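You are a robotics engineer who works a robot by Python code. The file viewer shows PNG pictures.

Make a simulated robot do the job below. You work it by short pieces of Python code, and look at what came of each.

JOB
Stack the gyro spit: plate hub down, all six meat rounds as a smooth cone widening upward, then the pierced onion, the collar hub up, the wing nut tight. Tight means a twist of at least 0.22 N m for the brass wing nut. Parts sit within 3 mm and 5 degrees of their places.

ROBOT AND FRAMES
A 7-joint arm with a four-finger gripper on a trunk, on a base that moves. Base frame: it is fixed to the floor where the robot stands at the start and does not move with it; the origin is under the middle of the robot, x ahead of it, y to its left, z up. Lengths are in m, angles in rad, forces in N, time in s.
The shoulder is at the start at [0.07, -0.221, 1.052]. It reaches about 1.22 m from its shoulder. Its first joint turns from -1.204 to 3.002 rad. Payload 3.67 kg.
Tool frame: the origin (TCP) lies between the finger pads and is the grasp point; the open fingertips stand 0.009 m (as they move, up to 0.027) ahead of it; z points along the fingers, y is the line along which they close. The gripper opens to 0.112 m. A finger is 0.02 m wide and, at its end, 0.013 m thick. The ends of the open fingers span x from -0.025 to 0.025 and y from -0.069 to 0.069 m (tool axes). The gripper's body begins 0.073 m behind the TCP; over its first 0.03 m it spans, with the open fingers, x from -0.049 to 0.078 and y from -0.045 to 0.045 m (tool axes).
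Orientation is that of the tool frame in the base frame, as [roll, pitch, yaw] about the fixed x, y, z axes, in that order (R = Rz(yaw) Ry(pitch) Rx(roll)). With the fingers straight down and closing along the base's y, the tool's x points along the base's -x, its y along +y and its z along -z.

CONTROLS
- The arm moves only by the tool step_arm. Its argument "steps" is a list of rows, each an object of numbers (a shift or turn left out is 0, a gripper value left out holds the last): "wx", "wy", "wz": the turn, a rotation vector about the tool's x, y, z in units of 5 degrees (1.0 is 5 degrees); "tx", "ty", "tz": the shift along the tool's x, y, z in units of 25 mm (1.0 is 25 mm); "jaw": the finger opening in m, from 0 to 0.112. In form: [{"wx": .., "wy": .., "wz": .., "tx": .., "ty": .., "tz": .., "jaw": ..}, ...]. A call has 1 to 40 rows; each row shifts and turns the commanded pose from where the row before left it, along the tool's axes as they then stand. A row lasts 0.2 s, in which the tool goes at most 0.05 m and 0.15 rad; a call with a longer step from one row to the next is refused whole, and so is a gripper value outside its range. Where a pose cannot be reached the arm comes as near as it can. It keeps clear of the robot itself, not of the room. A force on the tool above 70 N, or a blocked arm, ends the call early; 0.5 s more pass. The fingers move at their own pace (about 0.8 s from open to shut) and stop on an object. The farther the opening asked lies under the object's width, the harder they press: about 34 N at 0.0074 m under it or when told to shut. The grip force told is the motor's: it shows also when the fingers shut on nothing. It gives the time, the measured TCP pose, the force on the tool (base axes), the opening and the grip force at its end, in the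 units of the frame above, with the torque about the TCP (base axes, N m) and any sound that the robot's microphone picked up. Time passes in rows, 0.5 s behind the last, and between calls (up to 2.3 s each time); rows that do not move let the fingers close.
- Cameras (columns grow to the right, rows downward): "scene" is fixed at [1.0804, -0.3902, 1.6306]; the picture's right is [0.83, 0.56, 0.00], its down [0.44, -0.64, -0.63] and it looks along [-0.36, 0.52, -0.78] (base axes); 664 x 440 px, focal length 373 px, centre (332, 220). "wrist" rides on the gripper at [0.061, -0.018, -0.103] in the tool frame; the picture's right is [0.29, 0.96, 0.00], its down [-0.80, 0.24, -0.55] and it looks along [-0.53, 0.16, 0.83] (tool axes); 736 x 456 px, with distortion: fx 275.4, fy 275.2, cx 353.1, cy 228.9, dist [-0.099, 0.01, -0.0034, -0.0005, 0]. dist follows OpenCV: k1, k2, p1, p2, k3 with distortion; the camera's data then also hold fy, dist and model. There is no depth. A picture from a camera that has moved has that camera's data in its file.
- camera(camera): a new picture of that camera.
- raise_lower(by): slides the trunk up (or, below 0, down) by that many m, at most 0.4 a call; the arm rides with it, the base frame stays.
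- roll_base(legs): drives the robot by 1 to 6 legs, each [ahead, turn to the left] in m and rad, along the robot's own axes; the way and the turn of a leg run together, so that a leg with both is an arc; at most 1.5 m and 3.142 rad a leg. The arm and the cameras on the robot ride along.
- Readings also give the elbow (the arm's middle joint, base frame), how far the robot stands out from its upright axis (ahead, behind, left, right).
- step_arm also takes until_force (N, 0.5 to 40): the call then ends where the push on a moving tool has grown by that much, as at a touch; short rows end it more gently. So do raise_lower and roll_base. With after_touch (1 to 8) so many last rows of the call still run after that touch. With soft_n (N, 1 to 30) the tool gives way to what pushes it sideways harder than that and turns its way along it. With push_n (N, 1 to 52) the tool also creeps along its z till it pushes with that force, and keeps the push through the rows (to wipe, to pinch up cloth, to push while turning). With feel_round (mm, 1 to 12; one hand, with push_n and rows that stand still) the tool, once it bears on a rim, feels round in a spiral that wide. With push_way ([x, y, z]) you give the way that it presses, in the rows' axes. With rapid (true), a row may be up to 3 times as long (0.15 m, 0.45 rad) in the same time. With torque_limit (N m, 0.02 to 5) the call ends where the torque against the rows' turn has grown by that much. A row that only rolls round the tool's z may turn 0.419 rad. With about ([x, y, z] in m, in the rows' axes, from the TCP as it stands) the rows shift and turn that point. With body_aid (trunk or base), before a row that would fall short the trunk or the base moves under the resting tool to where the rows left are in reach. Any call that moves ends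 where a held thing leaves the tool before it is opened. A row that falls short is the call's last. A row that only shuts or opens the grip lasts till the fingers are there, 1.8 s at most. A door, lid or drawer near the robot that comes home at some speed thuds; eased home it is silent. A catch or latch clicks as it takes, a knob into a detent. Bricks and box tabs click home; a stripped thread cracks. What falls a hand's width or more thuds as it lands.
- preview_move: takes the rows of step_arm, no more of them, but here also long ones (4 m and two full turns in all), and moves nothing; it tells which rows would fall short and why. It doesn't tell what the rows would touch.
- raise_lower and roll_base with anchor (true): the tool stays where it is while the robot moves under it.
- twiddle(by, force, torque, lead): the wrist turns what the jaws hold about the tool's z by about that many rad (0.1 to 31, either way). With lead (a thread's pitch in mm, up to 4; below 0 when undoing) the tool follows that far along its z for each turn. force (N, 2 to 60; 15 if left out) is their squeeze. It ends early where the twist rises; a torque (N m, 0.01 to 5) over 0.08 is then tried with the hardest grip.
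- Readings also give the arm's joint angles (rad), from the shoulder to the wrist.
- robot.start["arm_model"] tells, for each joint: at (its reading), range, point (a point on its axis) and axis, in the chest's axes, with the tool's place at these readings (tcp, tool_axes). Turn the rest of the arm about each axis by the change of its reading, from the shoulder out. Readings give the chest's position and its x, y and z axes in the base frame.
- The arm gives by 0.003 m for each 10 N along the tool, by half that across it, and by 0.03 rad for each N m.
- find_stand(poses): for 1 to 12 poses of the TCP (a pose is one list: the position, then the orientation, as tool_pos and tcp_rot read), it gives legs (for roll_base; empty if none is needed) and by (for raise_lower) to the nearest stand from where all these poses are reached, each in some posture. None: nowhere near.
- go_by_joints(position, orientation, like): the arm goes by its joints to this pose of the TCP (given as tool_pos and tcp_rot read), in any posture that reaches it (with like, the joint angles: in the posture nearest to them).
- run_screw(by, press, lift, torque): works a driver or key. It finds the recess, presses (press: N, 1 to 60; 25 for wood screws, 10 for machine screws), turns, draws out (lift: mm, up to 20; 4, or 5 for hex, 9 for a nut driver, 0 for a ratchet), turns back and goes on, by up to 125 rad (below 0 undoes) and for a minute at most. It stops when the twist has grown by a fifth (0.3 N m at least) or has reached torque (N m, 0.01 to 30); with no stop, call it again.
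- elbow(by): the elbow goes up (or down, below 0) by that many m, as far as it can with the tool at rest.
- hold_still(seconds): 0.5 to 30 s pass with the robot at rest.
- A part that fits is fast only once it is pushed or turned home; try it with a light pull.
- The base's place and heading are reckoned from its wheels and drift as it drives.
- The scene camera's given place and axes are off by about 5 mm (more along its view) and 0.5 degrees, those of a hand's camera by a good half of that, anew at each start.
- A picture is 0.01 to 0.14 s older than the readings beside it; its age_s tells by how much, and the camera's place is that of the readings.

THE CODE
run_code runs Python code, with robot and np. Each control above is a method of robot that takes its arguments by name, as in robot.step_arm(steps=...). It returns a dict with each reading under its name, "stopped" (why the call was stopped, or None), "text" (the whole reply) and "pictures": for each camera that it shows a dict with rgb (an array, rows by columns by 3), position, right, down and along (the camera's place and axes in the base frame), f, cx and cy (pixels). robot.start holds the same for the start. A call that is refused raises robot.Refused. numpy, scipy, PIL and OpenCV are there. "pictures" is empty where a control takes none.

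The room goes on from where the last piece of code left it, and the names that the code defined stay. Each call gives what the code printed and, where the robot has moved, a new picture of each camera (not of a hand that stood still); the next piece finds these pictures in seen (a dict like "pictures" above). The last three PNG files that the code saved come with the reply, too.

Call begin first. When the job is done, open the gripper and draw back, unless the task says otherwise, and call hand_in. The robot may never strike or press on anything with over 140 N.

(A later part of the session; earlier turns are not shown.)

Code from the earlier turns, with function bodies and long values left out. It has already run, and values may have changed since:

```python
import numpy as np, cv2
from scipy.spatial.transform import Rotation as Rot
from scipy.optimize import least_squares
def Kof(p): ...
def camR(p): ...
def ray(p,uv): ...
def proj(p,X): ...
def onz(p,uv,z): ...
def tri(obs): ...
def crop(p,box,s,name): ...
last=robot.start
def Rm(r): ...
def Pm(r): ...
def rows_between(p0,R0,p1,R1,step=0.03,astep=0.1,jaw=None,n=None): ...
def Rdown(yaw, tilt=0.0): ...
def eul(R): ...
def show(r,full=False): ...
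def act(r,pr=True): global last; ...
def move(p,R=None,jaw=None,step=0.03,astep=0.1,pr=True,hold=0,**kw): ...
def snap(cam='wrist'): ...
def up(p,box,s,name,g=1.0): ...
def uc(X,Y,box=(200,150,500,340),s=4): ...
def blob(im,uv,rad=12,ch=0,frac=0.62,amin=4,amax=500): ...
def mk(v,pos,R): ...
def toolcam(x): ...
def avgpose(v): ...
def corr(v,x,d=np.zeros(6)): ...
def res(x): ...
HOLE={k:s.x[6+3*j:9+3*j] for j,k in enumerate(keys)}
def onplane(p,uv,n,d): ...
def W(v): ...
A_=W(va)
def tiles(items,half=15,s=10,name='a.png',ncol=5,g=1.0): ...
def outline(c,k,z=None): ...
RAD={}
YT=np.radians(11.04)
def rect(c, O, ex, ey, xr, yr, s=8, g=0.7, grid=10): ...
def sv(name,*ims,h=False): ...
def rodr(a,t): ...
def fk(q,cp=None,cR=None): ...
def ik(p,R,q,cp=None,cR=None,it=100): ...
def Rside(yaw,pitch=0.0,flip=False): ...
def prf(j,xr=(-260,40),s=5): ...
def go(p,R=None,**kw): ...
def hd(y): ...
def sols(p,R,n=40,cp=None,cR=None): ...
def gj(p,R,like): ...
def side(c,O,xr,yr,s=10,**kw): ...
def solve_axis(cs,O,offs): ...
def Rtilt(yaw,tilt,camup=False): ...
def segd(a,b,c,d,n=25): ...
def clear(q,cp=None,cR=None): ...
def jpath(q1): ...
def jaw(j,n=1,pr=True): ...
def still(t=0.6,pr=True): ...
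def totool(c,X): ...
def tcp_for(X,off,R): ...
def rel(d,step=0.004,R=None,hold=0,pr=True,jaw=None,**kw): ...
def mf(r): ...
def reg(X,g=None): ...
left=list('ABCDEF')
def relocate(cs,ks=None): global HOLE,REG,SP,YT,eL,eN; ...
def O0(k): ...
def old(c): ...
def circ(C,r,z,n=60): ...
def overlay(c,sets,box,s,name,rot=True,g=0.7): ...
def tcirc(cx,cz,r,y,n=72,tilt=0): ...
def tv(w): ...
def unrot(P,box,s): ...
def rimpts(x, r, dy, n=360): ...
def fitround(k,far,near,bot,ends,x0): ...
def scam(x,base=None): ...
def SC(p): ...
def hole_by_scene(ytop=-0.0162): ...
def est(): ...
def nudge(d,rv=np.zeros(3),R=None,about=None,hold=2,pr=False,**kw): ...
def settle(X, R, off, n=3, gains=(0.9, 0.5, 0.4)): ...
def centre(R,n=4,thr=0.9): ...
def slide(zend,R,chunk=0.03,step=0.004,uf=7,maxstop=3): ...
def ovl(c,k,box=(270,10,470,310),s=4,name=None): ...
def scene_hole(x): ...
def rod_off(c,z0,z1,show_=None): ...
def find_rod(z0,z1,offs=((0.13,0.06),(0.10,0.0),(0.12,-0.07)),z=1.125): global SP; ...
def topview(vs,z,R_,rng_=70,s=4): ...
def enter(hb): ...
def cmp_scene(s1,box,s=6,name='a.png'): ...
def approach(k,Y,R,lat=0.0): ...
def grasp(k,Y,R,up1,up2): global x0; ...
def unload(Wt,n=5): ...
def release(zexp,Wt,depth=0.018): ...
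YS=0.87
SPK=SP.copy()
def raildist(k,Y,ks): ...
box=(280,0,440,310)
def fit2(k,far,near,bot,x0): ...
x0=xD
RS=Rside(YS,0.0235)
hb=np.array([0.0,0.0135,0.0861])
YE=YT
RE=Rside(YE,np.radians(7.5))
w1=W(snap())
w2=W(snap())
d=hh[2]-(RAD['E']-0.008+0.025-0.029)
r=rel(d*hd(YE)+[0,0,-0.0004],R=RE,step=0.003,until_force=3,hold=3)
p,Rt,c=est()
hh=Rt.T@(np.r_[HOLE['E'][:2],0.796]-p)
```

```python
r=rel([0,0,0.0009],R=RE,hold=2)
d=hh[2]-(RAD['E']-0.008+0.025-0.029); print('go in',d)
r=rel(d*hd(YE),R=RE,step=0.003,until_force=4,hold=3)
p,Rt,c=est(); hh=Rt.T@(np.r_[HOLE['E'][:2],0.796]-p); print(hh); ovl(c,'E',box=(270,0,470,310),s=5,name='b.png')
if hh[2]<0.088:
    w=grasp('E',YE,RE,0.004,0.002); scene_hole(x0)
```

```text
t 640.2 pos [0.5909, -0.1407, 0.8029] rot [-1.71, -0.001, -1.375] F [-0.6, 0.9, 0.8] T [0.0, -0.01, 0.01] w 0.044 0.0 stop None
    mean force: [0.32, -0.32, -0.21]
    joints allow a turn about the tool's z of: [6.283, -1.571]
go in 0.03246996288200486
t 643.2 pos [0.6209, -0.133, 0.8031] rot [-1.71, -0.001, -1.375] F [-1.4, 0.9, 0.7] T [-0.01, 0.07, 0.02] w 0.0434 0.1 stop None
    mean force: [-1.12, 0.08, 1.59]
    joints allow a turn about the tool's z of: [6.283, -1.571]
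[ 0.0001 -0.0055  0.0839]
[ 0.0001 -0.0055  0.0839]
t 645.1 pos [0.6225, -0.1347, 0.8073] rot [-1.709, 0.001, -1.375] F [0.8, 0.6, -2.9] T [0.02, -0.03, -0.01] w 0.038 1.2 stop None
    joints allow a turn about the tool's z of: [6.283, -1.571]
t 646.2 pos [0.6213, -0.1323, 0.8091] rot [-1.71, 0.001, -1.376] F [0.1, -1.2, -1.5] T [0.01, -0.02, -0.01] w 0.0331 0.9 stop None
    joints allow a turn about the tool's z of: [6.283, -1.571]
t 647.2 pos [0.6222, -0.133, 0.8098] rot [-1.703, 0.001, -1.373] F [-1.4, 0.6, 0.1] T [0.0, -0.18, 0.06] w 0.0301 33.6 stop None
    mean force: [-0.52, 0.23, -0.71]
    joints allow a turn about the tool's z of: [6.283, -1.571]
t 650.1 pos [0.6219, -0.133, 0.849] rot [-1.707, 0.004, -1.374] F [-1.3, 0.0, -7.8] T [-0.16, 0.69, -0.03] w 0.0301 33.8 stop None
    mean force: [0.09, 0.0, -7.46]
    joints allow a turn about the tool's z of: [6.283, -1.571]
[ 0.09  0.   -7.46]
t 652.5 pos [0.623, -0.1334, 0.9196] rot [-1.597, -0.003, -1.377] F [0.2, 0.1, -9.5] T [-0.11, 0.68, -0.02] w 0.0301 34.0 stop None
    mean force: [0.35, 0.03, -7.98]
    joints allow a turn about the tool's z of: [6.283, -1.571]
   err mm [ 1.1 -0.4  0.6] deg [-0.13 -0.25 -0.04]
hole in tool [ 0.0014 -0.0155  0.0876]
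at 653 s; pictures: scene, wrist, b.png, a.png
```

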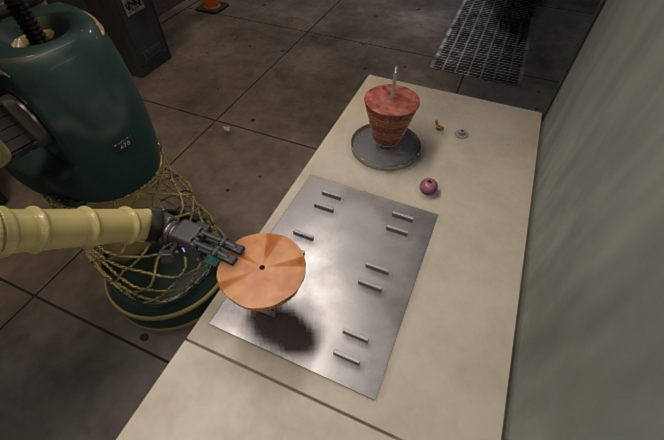

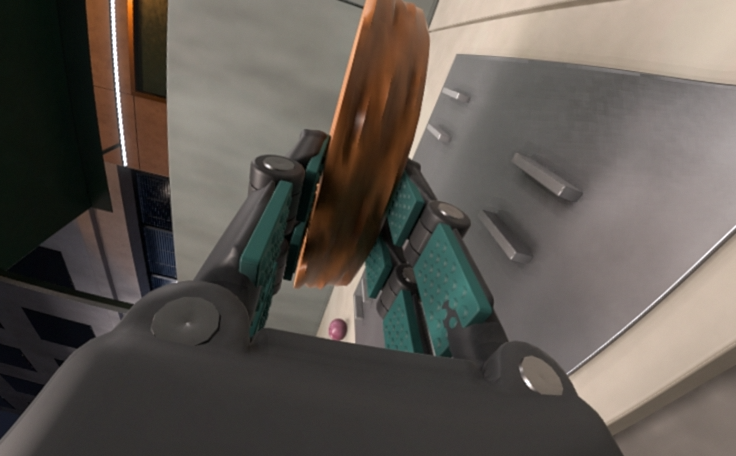

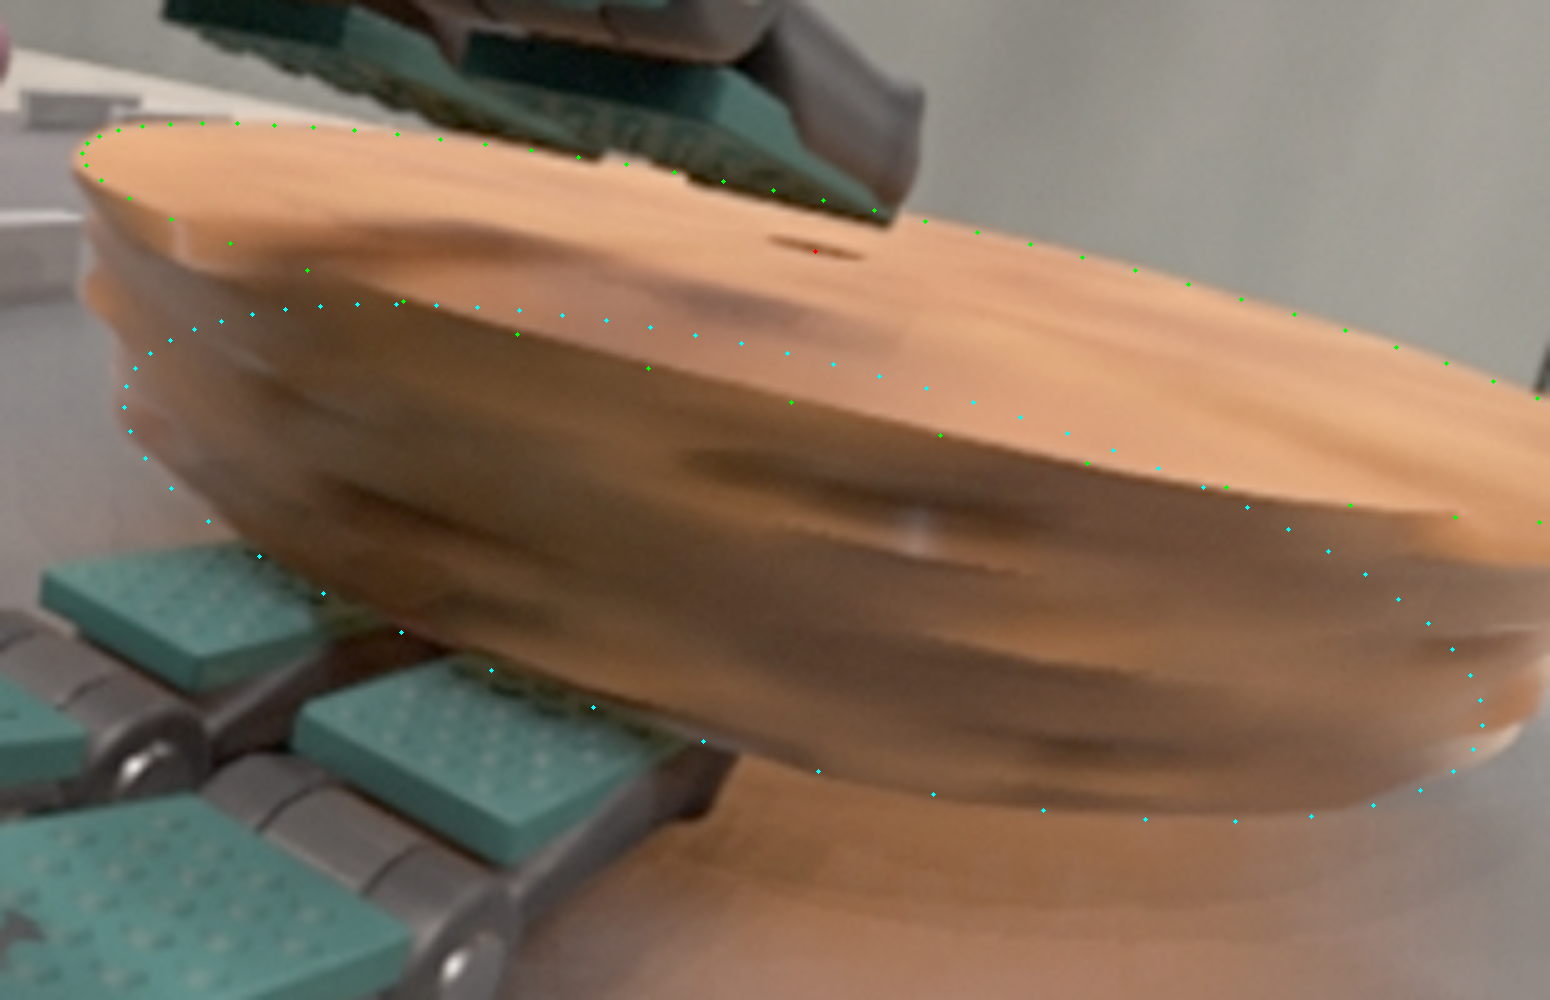

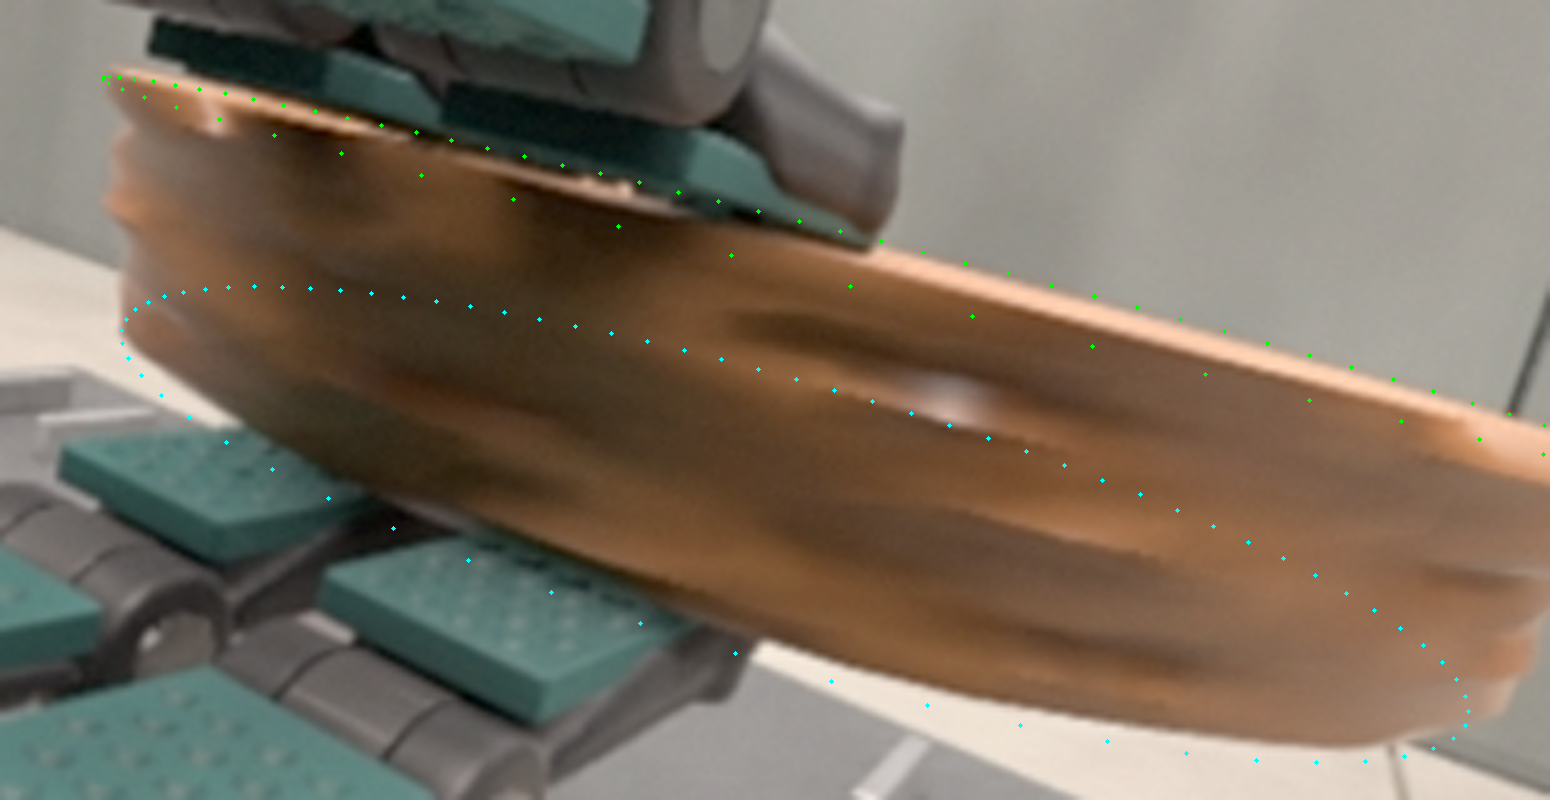

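```python
left.remove('E')
x0=np.array([0.0004,-0.0015,0.0865,0.015,0])
x0=fit2('E',unrot([(900,249),(1100,302),(1300,358),(1500,417)],box,5),unrot([(300,122),(600,196),(900,276),(1100,328),(1300,383),(1420,418)],box,5),None,x0)
scene_hole(x0)
for p,Y in(([0.66,0.0,1.02],0.4),([0.62,0.16,1.09],0.65),([0.55,0.32,1.115],0.87)):
    r=go(p,Rside(Y,x0[3]),step=0.015,astep=0.04,hold=3); scene_hole(x0)
w2=snap(); overlay(tv(w2),[(rimpts(x0,RAD['E'],-0.015,72),(0,255,0)),(rimpts(x0,RAD['E']-0.008,0.015,72),(0,255,255))],box,5,'a.png');
```

```text
[-0.001   0.0144  0.0081] [0.8222 0.4658] [ 0.   0.1  0.1 -0.   0.6 -0.5 -0.3 -0.4  0.   0.8  0.4]
hole in tool [ 0.0016 -0.016   0.0878]
t 655.7 pos [0.6604, 0.0011, 1.0199] rot [-1.584, -0.005, -1.172] F [0.1, 0.2, -8.6] T [-0.27, 0.65, -0.02] w 0.0301 33.1 stop None
    mean force: [0.51, 0.39, -8.18]
    joints allow a turn about the tool's z of: [6.283, -1.396]
   err mm [ 0.4  1.1 -0.1] deg [-0.24 -0.17 -0.07]
hole in tool [ 0.0033 -0.016   0.0876]
t 659.4 pos [0.6175, 0.1597, 1.0873] rot [-1.584, 0.004, -0.918] F [0.1, 0.5, -7.9] T [-0.41, 0.57, -0.01] w 0.0301 34.0 stop None
    mean force: [0.05, 0.3, -7.84]
    joints allow a turn about the tool's z of: [6.283, -1.396]
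   err mm [-2.5 -0.3 -2.7] deg [0.22 0.09 0.16]
hole in tool [ 0.0024 -0.016   0.0889]
t 662.5 pos [0.5518, 0.3191, 1.1185] rot [-1.586, 0.002, -0.705] F [0.3, -0.1, -8.2] T [-0.57, 0.44, 0.01] w 0.0301 34.0 stop None
    mean force: [-0.33, 0.17, -7.87]
    joints allow a turn about the tool's z of: [4.363, -1.222]
   err mm [ 1.8 -0.9  3.5] deg [ 0.04  0.12 -0.24]
hole in tool [ 0.0067 -0.016   0.0886]
at 663 s; pictures: scene, wrist, a.png
```

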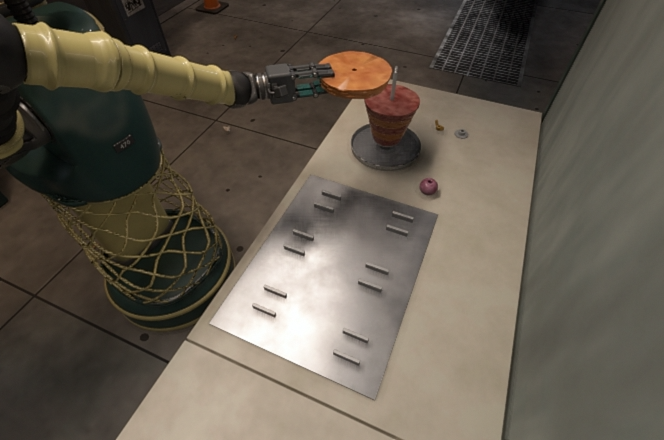

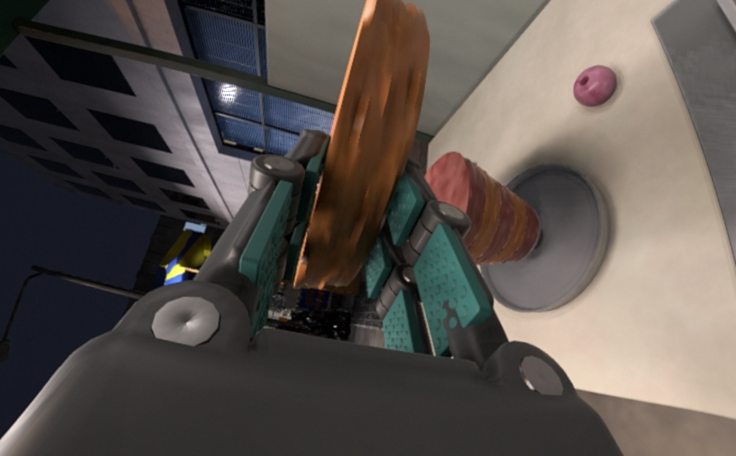

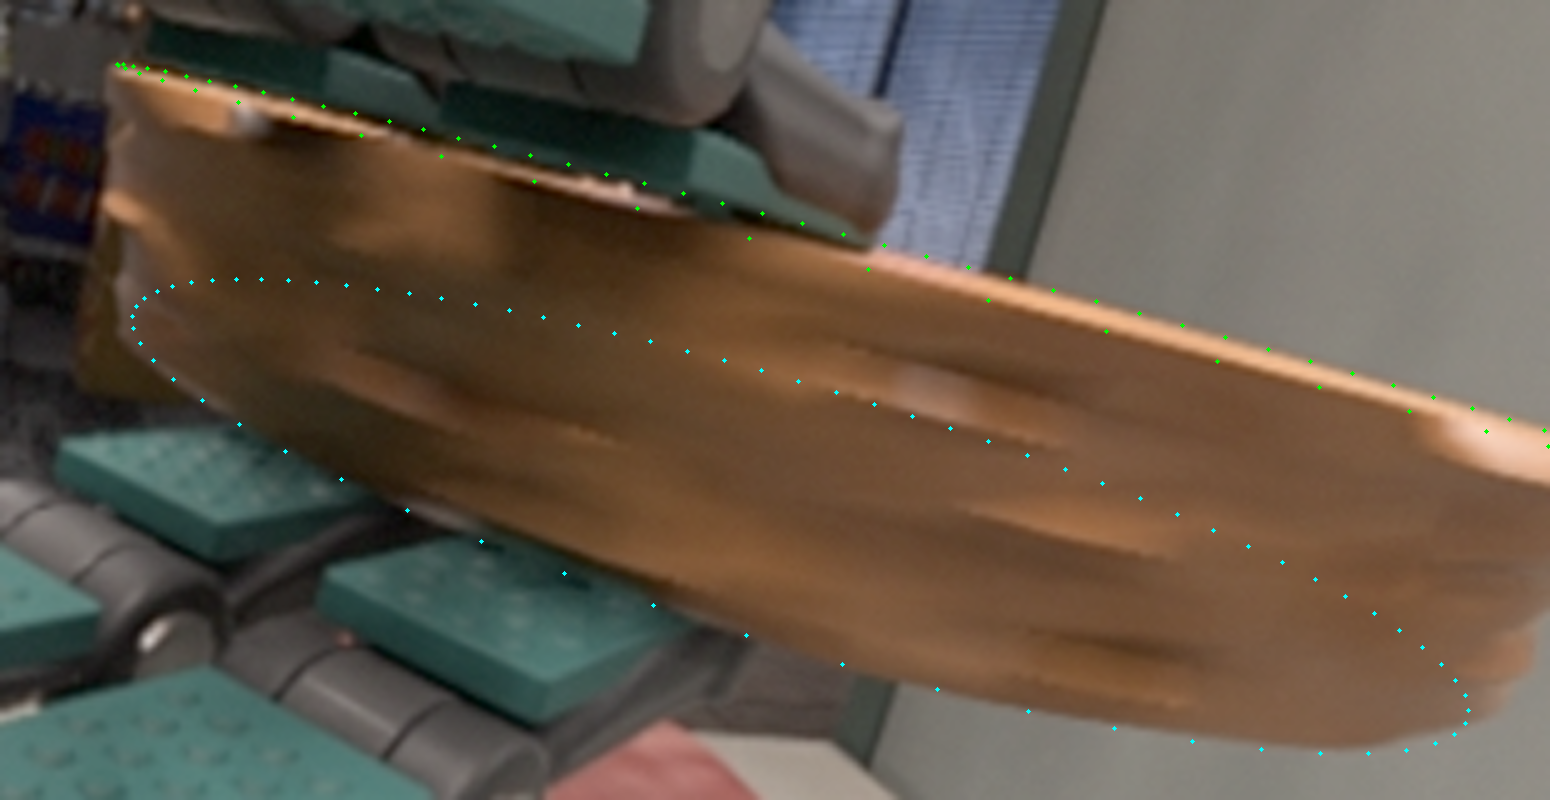

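```python
RS=Rside(YS,0.016)
hb=np.array([0.001,0.014,0.087])
if enter(hb):
    ok=slide(1.0,RS,chunk=0.012,step=0.002,uf=6)
    if ok: print(release(0.9905,8,depth=0.026))
```

```text
t 665.9 pos [0.5807, 0.5105, 1.0956] rot [-1.588, 0.002, -0.704] F [1.0, 0.2, -8.6] T [-0.52, 0.48, -0.01] w 0.0301 33.2 stop None
    joints allow a turn about the tool's z of: [3.316, -0.175]
   err mm [ 0.5  3.6 -1.8] deg [ 0.02  0.13 -0.18]
settle err mm [-0.1 -0.4  0.1] deg [ 0.   -0.02 -0.15]
t 671.4 pos [0.5809, 0.5071, 1.0678] rot [-1.587, 0.0, -0.702] F [0.0, 0.7, -8.3] T [-0.54, 0.44, -0.03] w 0.0301 34.2 stop None
    mean force: [0.05, 0.19, -8.43]
    joints allow a turn about the tool's z of: [3.316, -0.349]
[ 0.05  0.19 -8.43]
[0.5803, 0.5064, 1.055] [-1.589, 0.0, -0.703] F [ 1.73  1.4  -8.74] T [-0.58, 0.48, -0.05] 0.0301 
[0.5793, 0.5071, 1.0537] [-1.588, 0.001, -0.701] F [-0.4  2.  -8.4] T [-0.55, 0.5, 0.16] 0.0301 stopped in row 3: the force on the tool changed by as much a
[0.5802, 0.5078, 1.0418] [-1.586, -0.001, -0.702] F [-0.09  0.13 -8.22] T [-0.56, 0.49, 0.0] 0.0301 
[0.5809, 0.5071, 1.0302] [-1.586, 0.001, -0.705] F [ 0.57  0.02 -8.25] T [-0.53, 0.42, -0.09] 0.0301 
[0.5797, 0.5072, 1.0183] [-1.587, -0.001, -0.704] F [ 1.24  0.43 -7.98] T [-0.49, 0.42, -0.02] 0.0301 
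[0.5807, 0.5073, 1.0066] [-1.587, 0.001, -0.701] F [-0.12 -0.15 -8.2 ] T [-0.52, 0.46, -0.01] 0.0301 
[0.5807, 0.5065, 1.0] [-1.587, -0.001, -0.704] F [ 0.22 -0.11 -8.16] T [-0.52, 0.49, 0.01] 0.0301 
touch z 0.9903 expected 0.9905 [-1.2, -0.1, -5.0] True
   raised 0.993 [ 0.1  -0.25 -8.19]
   load [ 0.33 -0.37 -7.12] 0.9926 0.0373
   out [0.5808 0.5032 0.9935] [ 0.9 -1.  -6.9] True
   load [-0.89 -1.93 -8.53] 0.9937 0.0373
   load [-1.4  -1.19 -8.4 ] 0.9936 0.0373
   load [-1.59 -0.91 -5.63] 0.9933 0.0367
   out [0.5585 0.4825 0.9897] [ 0.04  0.09 -0.06] False
t 706.9 pos [0.5535, 0.4727, 0.9922] rot [-1.587, 0.001, -0.696] F [-0.3, 0.8, 0.5] T [-0.01, 0.06, -0.01] w 0.0359 0.0 stop None
    mean force: [0.19, -0.28, 0.07]
    joints allow a turn about the tool's z of: [3.665, -0.349]
t 708.4 pos [0.5156, 0.4268, 1.0091] rot [-1.587, 0.001, -0.696] F [-0.3, 0.4, 0.3] T [0.0, 0.01, -0.01] w 0.0602 0.1 stop None
    mean force: [-0.35, -1.04, 0.35]
    joints allow a turn about the tool's z of: [3.84, -0.349]
True
at 708 s; pictures: scene, wrist, a.png
```

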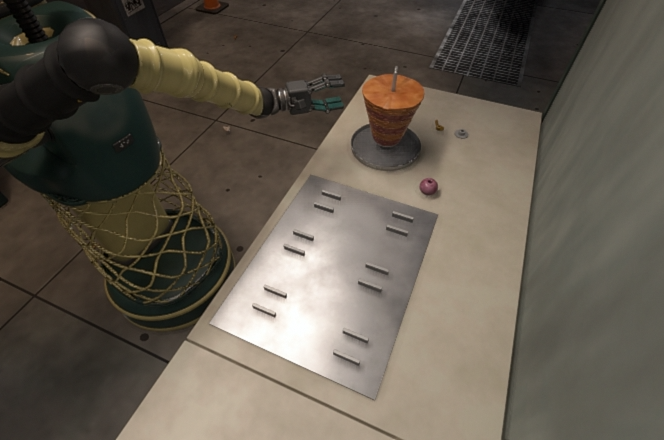

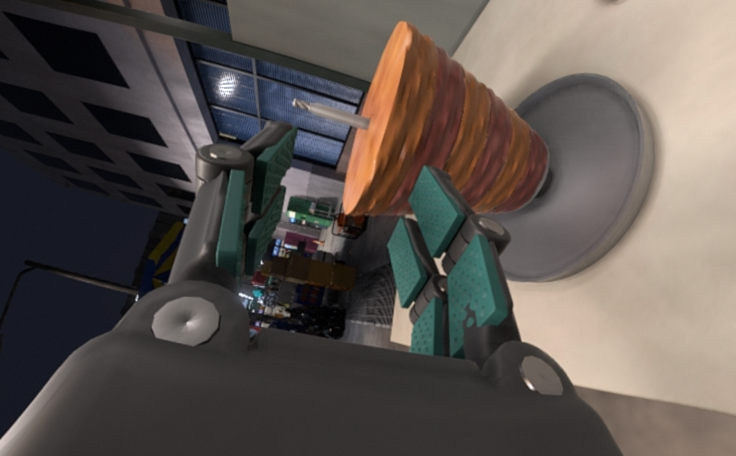

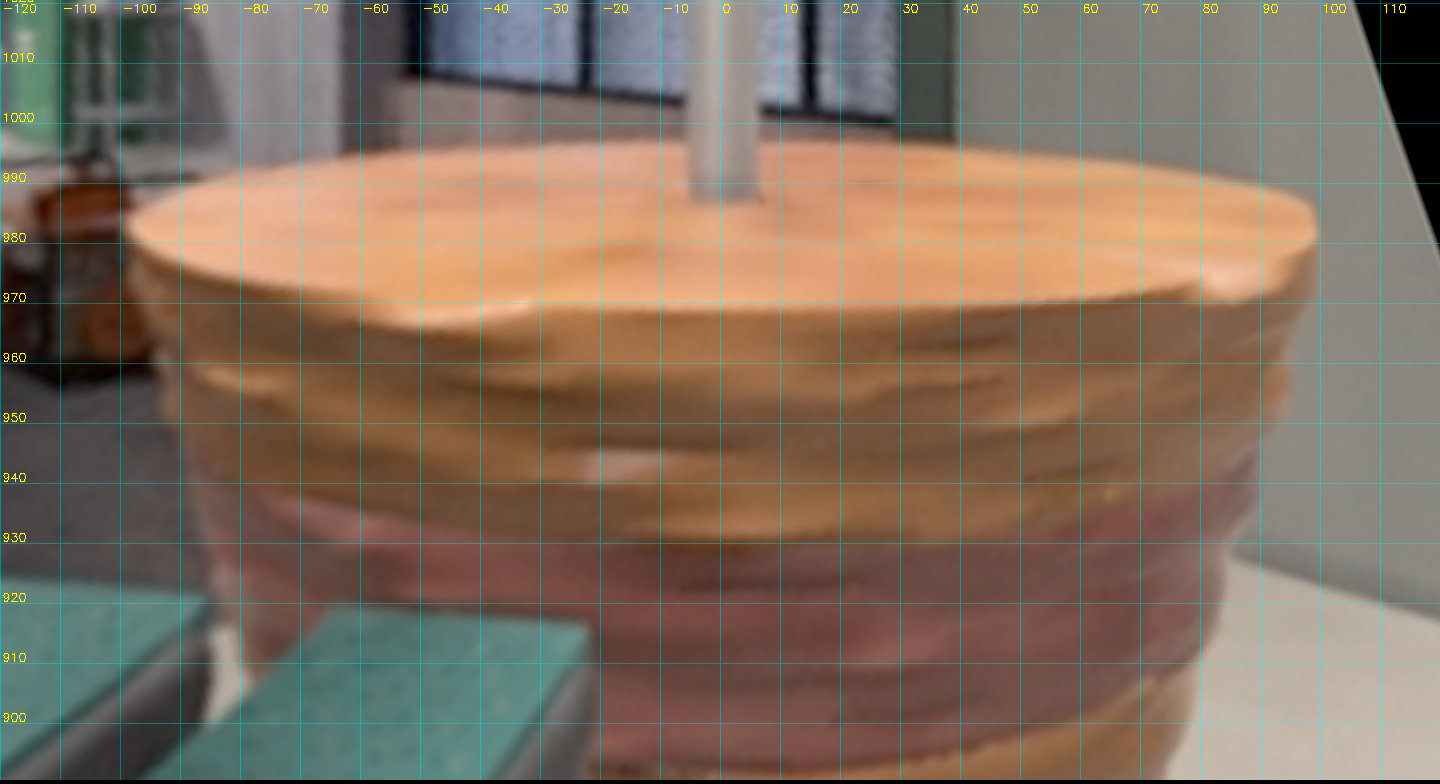

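```python
r=go([0.50,0.20,1.1],Rside(0.6,0.4),jaw=0.08)
p=np.array([0.48,0.0,1.08]);R=Rdown(0.3,0.0)
sols(p,R,n=25)
cp3=np.array([0.0,0.5,1.30]);cR3=Rot.from_euler('z',0.35).as_matrix()
for nm,X in(('spit',[0.637,0.573,1.07]),('onion',[0.86,0.47,0.785]),('collar',[0.84,0.80,0.785])):
    print(nm); sols(np.array(X),Rdown(0.4),n=12,cp=cp3,cR=cR3)
```

```text
t 710.7 pos [0.4983, 0.1994, 1.1002] rot [-1.968, 0.004, -0.969] F [0.4, 0.1, 0.1] T [0.0, 0.0, 0.01] w 0.0802 0.1 stop None
    joints allow a turn about the tool's z of: [6.283, -1.222]
   err mm [-1.7 -0.6  0.2] deg [ 0.28 -0.    0.1 ]
[ 2.85  0.07  0.58  1.98 -0.26 -0.97  0.45] elbow [ 0.17 -0.28  1.54] margin 0.12
[ 2.82  0.12  0.62  1.98 -0.34 -0.99  0.52] elbow [ 0.18 -0.3   1.54] margin 0.15
[ 2.79  0.16  0.66  1.98 -0.4  -1.    0.57] elbow [ 0.2  -0.32  1.53] margin 0.17
[ 2.29  0.5   1.27  1.98 -0.97 -1.41  1.09] elbow [ 0.37 -0.46  1.36] margin 0.53
[ 2.25  0.51  1.32  1.98 -0.99 -1.44  1.11] elbow [ 0.37 -0.47  1.34] margin 0.53
[ 2.77  0.18  0.69  1.98  2.71  1.02 -2.53] elbow [ 0.21 -0.33  1.53] margin 0.15
[ 2.41  0.45  1.13  1.98  2.26  1.31 -2.13] elbow [ 0.33 -0.45  1.4 ] margin 0.53
[ 1.64  0.45  2.02  1.98  1.83  1.98 -1.79] elbow [ 0.48 -0.44  1.1 ] margin 0.03
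spit
[ 2.56 -0.32 -0.05  2.11  0.62 -0.52 -0.47] elbow [0.37 0.57 1.69] margin 0.08
[ 2.07  0.75  0.95  2.11 -1.38 -1.17  1.16] elbow [0.6  0.13 1.47] margin 0.4
[ 1.15  0.8   2.05  2.11 -1.74 -1.86  1.17] elbow [0.6  0.11 1.16] margin 0.14
[ 1.03  0.74  2.21  2.11 -1.8  -1.98  1.14] elbow [0.59 0.13 1.11] margin 0.03
[ 2.32  0.54  0.6   2.11  1.97  0.87 -2.09] elbow [0.56 0.2  1.59] margin 0.4
[ 1.03  0.74  2.21  2.11  1.34  1.98 -2.  ] elbow [0.59 0.13 1.11] margin 0.03
onion
[ 1.89  0.26  0.11  1.47 -0.43 -0.45  0.13] elbow [0.65 0.36 1.42] margin 0.66
[ 1.04  0.82  1.79  1.47 -1.91 -1.37  0.6 ] elbow [0.58 0.1  1.12] margin 0.64
[ 0.62 -0.3  -2.54  1.47 -0.58  1.84  2.53] elbow [0.4  0.55 0.91] margin 0.03
collar
[ 0.87  0.13  2.33  1.06 -2.48 -1.67  0.55] elbow [0.54 0.42 0.99] margin 0.23
[ 1.58  0.13  0.82  1.06  2.    0.94 -2.4 ] elbow [0.64 0.45 1.28] margin 0.53
[ 1.56  0.15  0.86  1.06  1.96  0.96 -2.39] elbow [0.64 0.45 1.27] margin 0.55
[ 1.06  0.24  1.91  1.06  1.04  1.5  -2.43] elbow [0.6  0.39 1.06] margin 0.51
[ 0.84  0.1   2.42  1.06  0.58  1.7  -2.63] elbow [0.53 0.43 0.97] margin 0.15
at 711 s; pictures: scene, wrist
```

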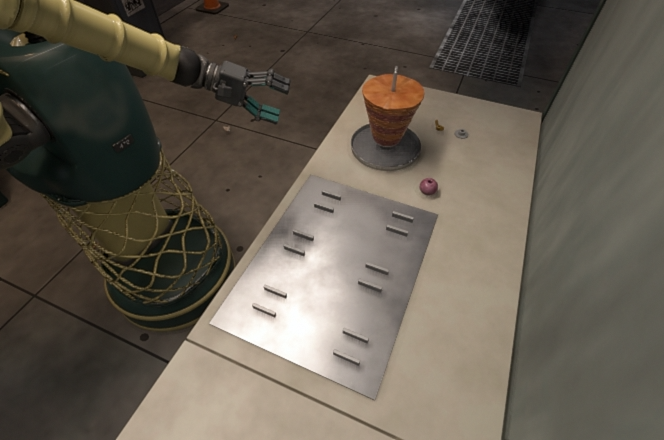

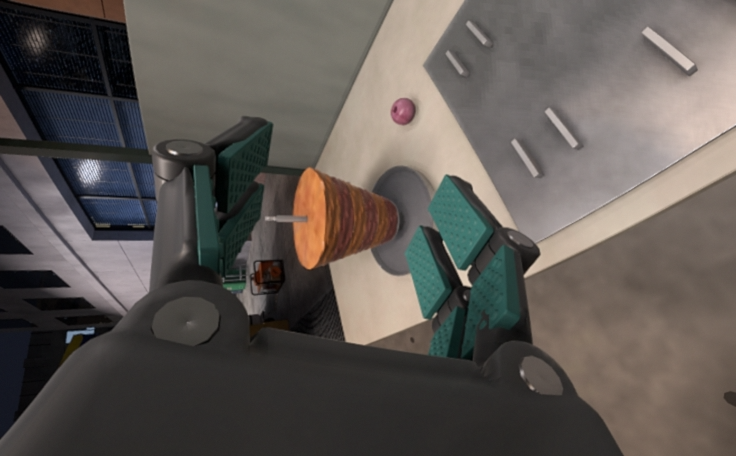

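```python
q=ik(p,R,[2.7,0.2,0.7,1.98,-0.45,-1.0,0.6]);print(last['joint angles'],q);jpath(q)
qa=np.array(last['joint angles']); print(np.array([fk(qa+(q-qa)*t)[0] for t in np.linspace(0,1,6)]))
r=gj(p,R,q)
r=act(robot.raise_lower(by=0.25)); print(r['chest position'],r['stands out'],r['robot x, y, heading'])
```

```text
[2.574, 0.141, 1.018, 2.236, 0.709, 0.836, -2.517] [ 2.7625  0.1927  0.6993  1.9822 -0.4542 -1.0247  0.6264]
{'upper': np.float64(0.92), 'fore': np.float64(0.525), 'hand': np.float64(0.295), 'zmin': np.float64(0.988)}
[[ 0.4968  0.1995  1.1008]
 [ 0.482   0.233   1.1062]
 [ 0.4625  0.2298  1.0974]
 [ 0.4523  0.1865  1.0796]
 [ 0.4592  0.1064  1.0678]
 [ 0.48   -0.      1.08  ]]
like [ 2.76  0.19  0.7   1.98 -0.45 -1.02  0.63]
t 716.0 pos [0.4808, 0.0002, 1.0806] rot [-3.14, 0.002, -2.841] F [0.1, -0.4, 1.4] T [-0.03, -0.03, -0.02] w 0.0802 0.0 stop None
t 719.5 pos [0.479, -0.0009, 1.3306] rot [-3.14, 0.0, -2.841] F [-0.1, -1.0, 0.4] T [-0.01, 0.01, -0.05] w 0.0802 0.1 stop None
[-0.0914, -0.0484, 1.3043] [0.64, 0.28, 0.3, 0.374] [-0.0947, -0.0505, 0.046]
at 720 s; pictures: scene, wrist
```

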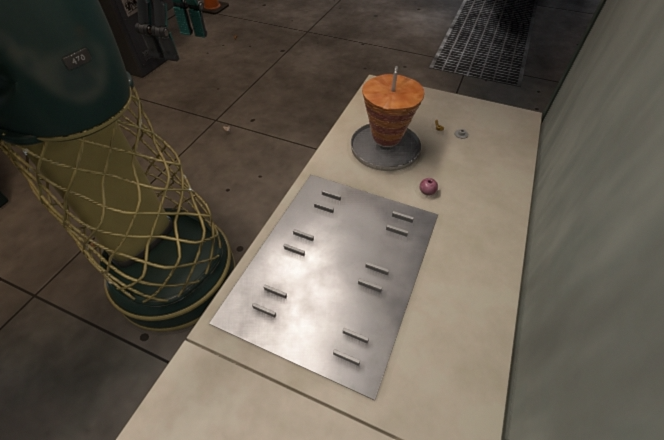

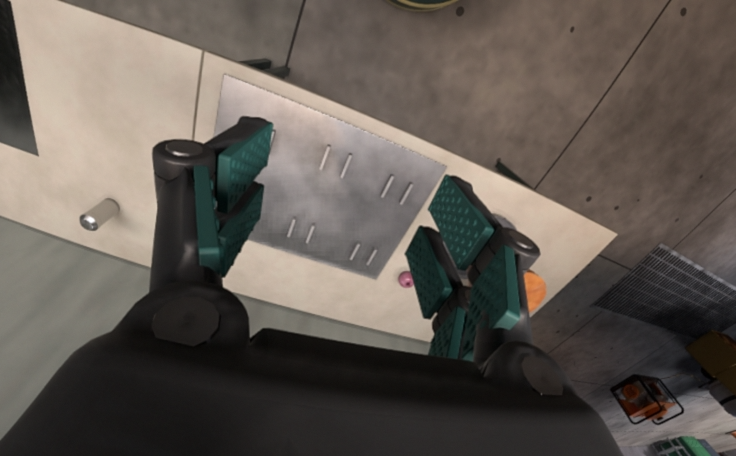

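```python
r=act(robot.roll_base(legs=[[0,1.355]])); print(r['robot x, y, heading'])
```

```text
t 723.4 pos [-0.0189, 0.5193, 1.3298] rot [-3.14, -0.002, -1.484] F [0.7, 0.2, 0.3] T [-0.02, 0.01, -0.02] w 0.0802 0.1 stop None
[-0.0902, -0.0511, 1.414]
at 723 s; pictures: scene, wrist
```

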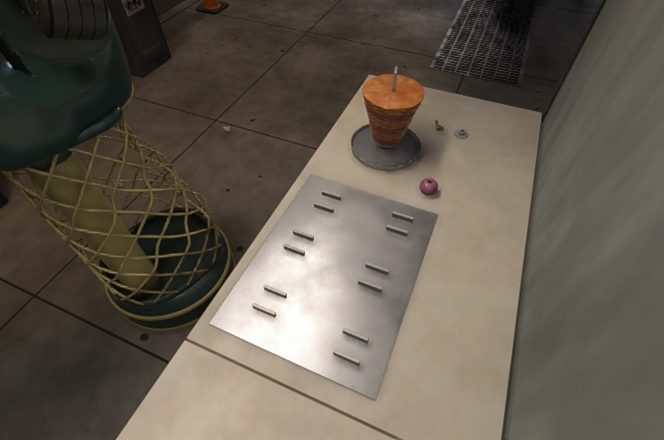

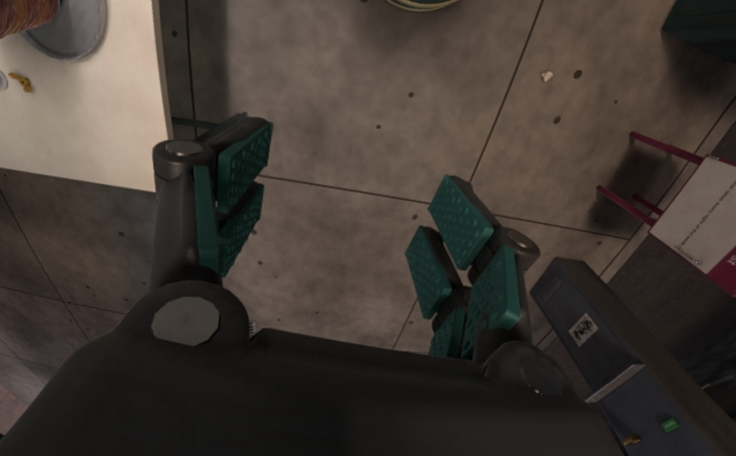

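```python
r=act(robot.roll_base(legs=[[0.55,0],[0,-1.06]])); print(r['robot x, y, heading'],r['joint angles'],r['elbow'])
r=go([0.72,0.60,1.22],Rdown(0.4,-0.3),jaw=0.112,hold=2); v1=W(snap()); print(r['joint angles'],r['elbow'])
```

```text
t 729.4 pos [0.525, 0.7061, 1.3292] rot [-3.14, -0.002, -2.539] F [1.2, 0.0, 0.6] T [0.0, -0.02, 0.01] w 0.0802 0.1 stop None
[-0.0034, 0.4925, 0.352] [2.777, 0.171, 0.677, 1.981, -0.422, -1.014, 0.597] [0.3568, 0.3179, 1.7774]
t 731.9 pos [0.7198, 0.601, 1.22] rot [3.141, -0.296, -2.738] F [0.5, 0.7, -0.7] T [-0.02, 0.02, -0.04] w 0.1122 0.1 stop None
    mean force: [0.46, -0.22, 0.35]
    joints allow a turn about the tool's z of: [2.269, -3.84]
   err mm [-0.2  1.   0. ] deg [ 0.12 -0.2   0.2 ]
[2.449, 0.271, 0.445, 1.66, -0.438, -1.25, 0.438] [0.5048, 0.3106, 1.6708]
at 732 s; pictures: scene, wrist
```

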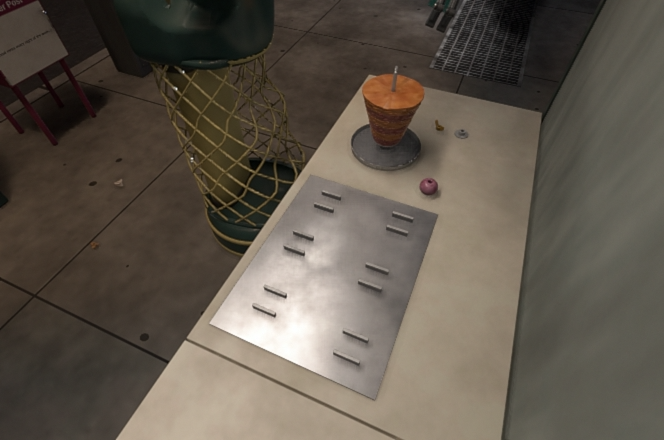

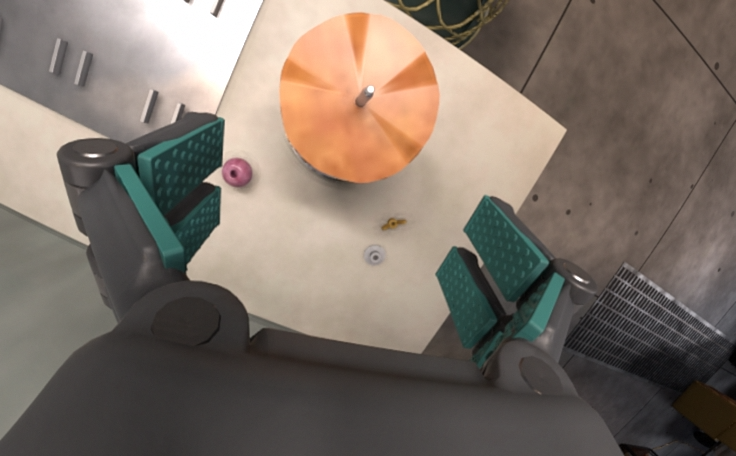

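```python
T0=onz(v1,(371,89),1.065); ON=onz(v1,(234,173),0.80); NU=onz(v1,(392,224),0.772); CO=onz(v1,(375,256),0.778); print(T0,ON,NU,CO)
tipv=[]
for Y in(0.4,-0.6,1.4):
    r=go(T0+[0,0,0.045],Rdown(Y),hold=3,pr=False); tipv.append(W(snap()))
sv('a.png',*[rect(c,T0,np.array([1.,0,0]),np.array([0,1.,0]),(-15,15),(-15,15),s=16,grid=5) for c in tipv],h=True)
r=go([0.80,0.50,1.13],Rdown(0.4))
r=go(ON+[0,0,0.10],Rdown(0.4),hold=3); o1=W(snap()); print(r['joint angles'],r['elbow'],clear(r['joint angles']))
```

```text
[0.6393 0.5762 1.065 ] [0.8548 0.4711 0.8   ] [0.7482 0.7861 0.772 ] [0.8263 0.8029 0.778 ]
t 744.0 pos [0.8006, 0.4994, 1.127] rot [3.138, 0.001, -2.741] F [0.4, 0.3, 0.1] T [-0.01, 0.04, 0.05] w 0.1122 0.0 stop None
    joints allow a turn about the tool's z of: [3.491, -3.665]
   err mm [ 0.6 -0.6 -3. ] deg [0.21 0.03 0.03]
t 746.6 pos [0.8523, 0.4708, 0.9007] rot [3.14, 0.003, -2.74] F [0.2, -0.1, 0.9] T [0.01, 0.01, -0.02] w 0.1122 0.0 stop None
    mean force: [0.21, -0.18, 0.05]
    joints allow a turn about the tool's z of: [3.84, -3.665]
   err mm [-2.5 -0.3  0.7] deg [ 0.15 -0.12  0.09]
[2.056, 0.391, 0.25, 1.576, -0.74, -0.613, 0.361] [0.6208, 0.2805, 1.4997] {'upper': np.float64(0.4125668526501435), 'fore': np.float64(0.1854495204487216), 'hand': np.float64(0.1596153374281053), 'zmin': np.float64(0.8215785498161629)}
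at 747 s; pictures: scene, wrist, a.png
```

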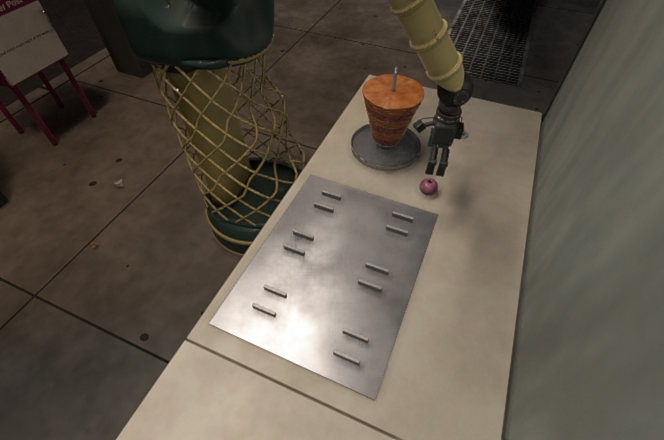

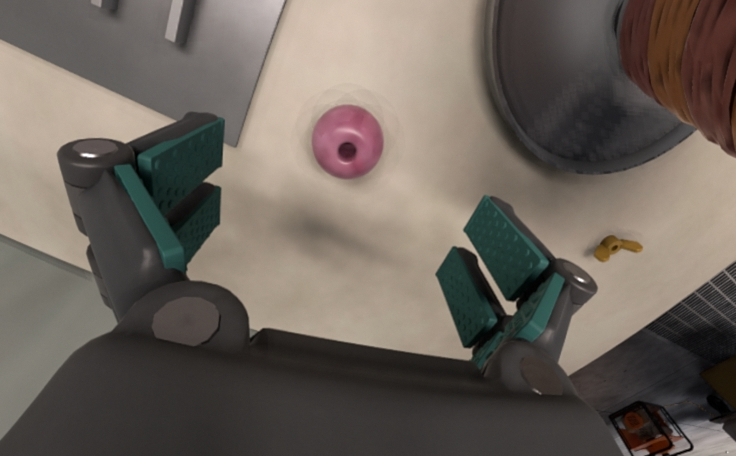

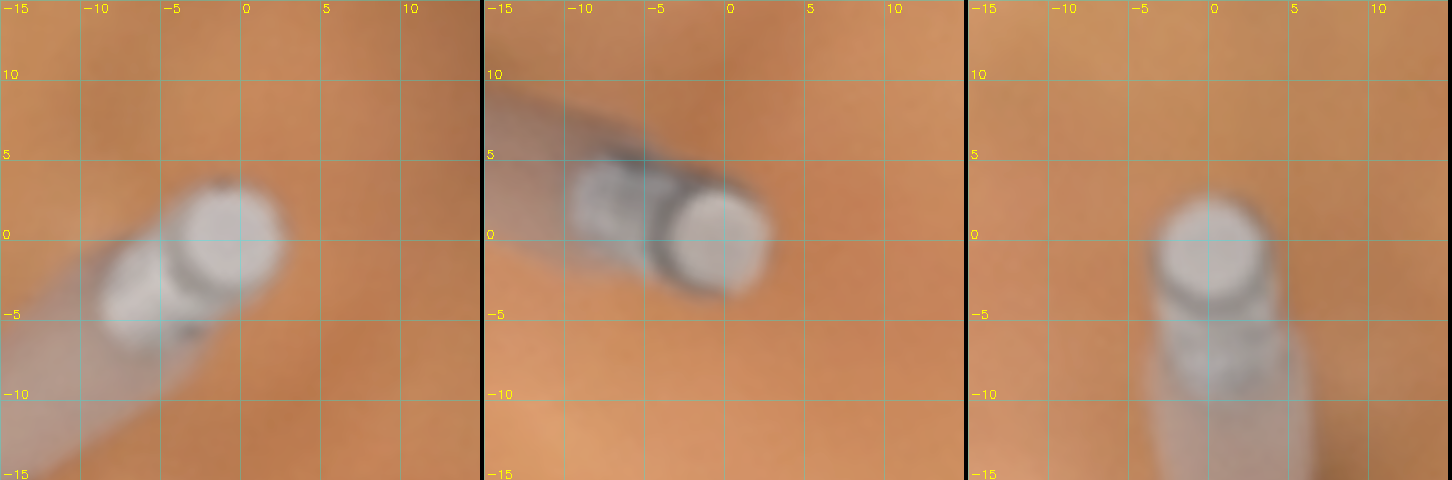

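```python
eX=np.array([1.,0,0]);eY=np.array([0,1.,0])
TIP,e=tri([(c,proj(c,T0+np.r_[d,0]/1000)) for c,d in zip(tipv,[(-0.5,0.2),(-0.2,-0.1),(0.1,-0.4)])]);print(TIP,e)
TIP=T0+[-0.0001,0,0]; SP=np.r_[TIP[:2],0]
ov=[]
for Y in(0.4,1.4,2.4):
    r=go(ON+[0,0,0.04],Rdown(Y),hold=3,pr=False); ov.append(W(snap())); print(clear(r['joint angles']))
sv('a.png',*[rect(c,ON,eX,eY,(-40,40),(-40,40),s=6) for c in ov],h=True)
```

```text
[0.6392 0.5762 1.0644] [array([-0.7, -0. ]), array([ 0.3, -0.3]), array([0.2, 0.3])]
{'upper': np.float64(0.3786333898825171), 'fore': np.float64(0.1736779273428191), 'hand': np.float64(0.16259383774283032), 'zmin': np.float64(0.7605337128105961)}
{'upper': np.float64(0.38927848055486414), 'fore': np.float64(0.17503731958645788), 'hand': np.float64(0.1601168801807611), 'zmin': np.float64(0.759216883484781)}
{'upper': np.float64(0.3981079108652946), 'fore': np.float64(0.17920359683063317), 'hand': np.float64(0.16209779287689147), 'zmin': np.float64(0.7606727134438973)}
at 754 s; pictures: scene, wrist, a.png
```

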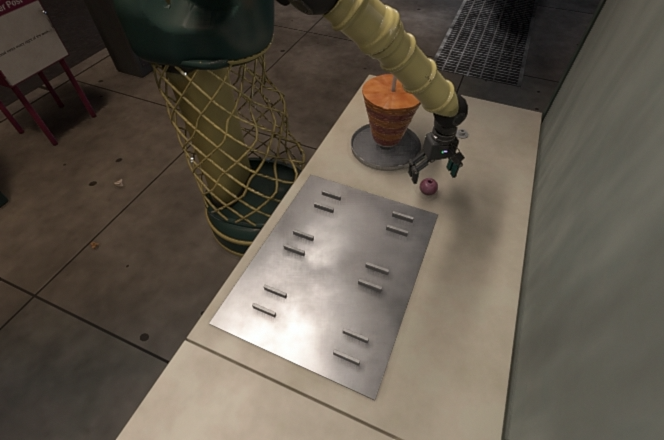

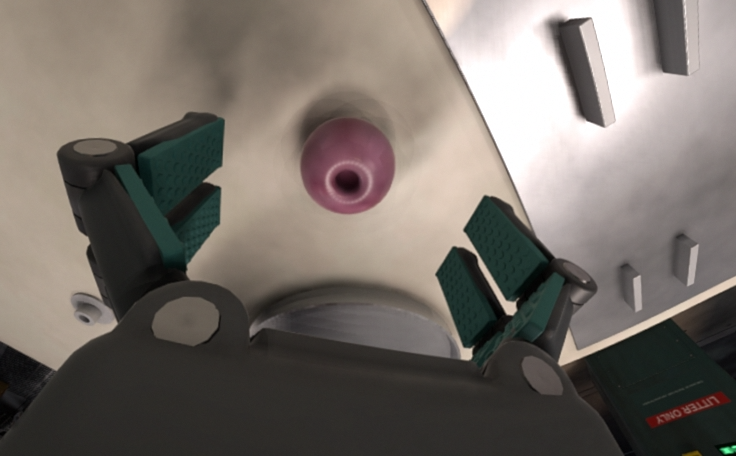

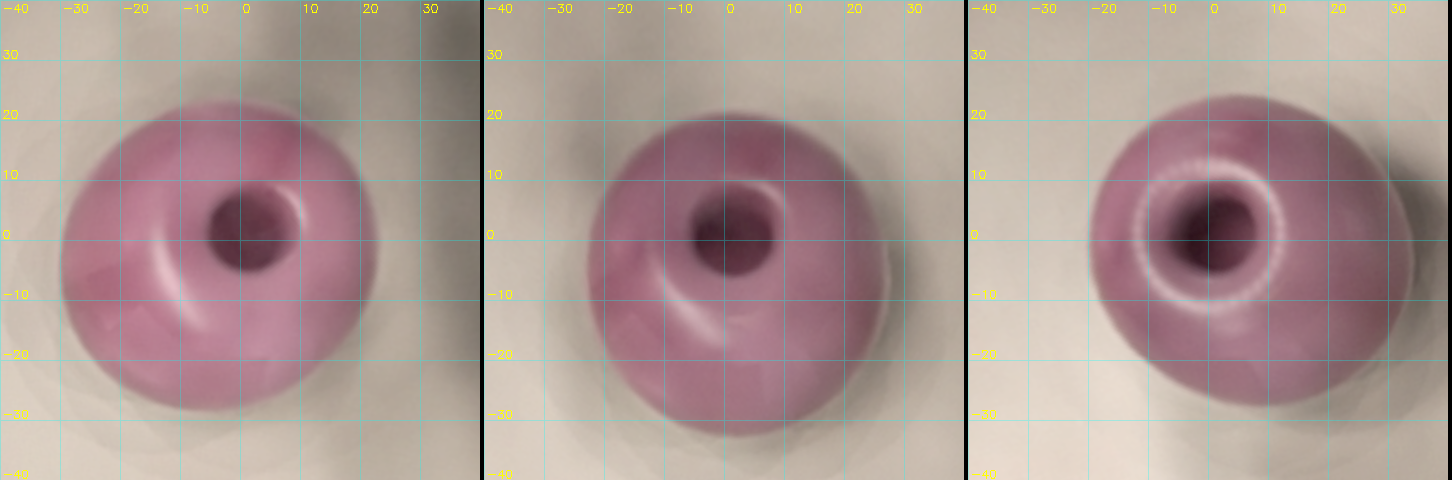

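```python
OH,e=tri([(c,proj(c,ON+np.r_[d,0]/1000)) for c,d in zip(ov,[(1.2,1.6),(1.3,1.3),(0.7,1.0)])]);print(OH,e)
def silh(c):
    im=c['rgb'].astype(int); m=((im[...,0]-im[...,1])>0.22*im[...,0]).astype(np.uint8)
    u=proj(c,OH-[0,0,0.02]).astype(int); M=np.zeros_like(m); cv2.circle(M,tuple(int(i) for i in u),65,1,-1); m=cv2.morphologyEx(m*M,cv2.MORPH_CLOSE,np.ones((7,7)))
    cs,_=cv2.findContours(m,cv2.RETR_EXTERNAL,cv2.CHAIN_APPROX_NONE); cs=max(cs,key=cv2.contourArea); cs=cv2.convexHull(cs)[:,0].astype(float)
    return ray(c,cs)
RYS=[silh(c) for c in ov+[o1]]
def res(x):
    out=[]
    for c,v in zip(ov+[o1],RYS):
        Sx=np.array([1,1,x[3]/x[4]]); o=(c['position']-x[:3])*Sx; d=v*Sx; d/=np.linalg.norm(d,axis=1)[:,None]
        out+=list(np.linalg.norm(np.cross(o,d),axis=1)-x[3])
    return np.r_[out,(x[4]-0.023)*0.3]
s=least_squares(res,np.r_[OH-[0,0,0.02],0.027,0.023],x_scale=0.001);print(s.x,np.std(s.fun)); OC=s.x[:3]
sv('a.png',side(old(A_),reg([0.856,0.462,0]),(-45,45),(750,815),s=10))
```

```text
[0.8558 0.4722 0.8006] [array([-0.6, -0.2]), array([0.4, 0.2]), array([-0.5, -0. ])]
[0.8561 0.4723 0.7789 0.0284 0.0281] 0.00031699511746343555
at 754 s; pictures: a.png
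```

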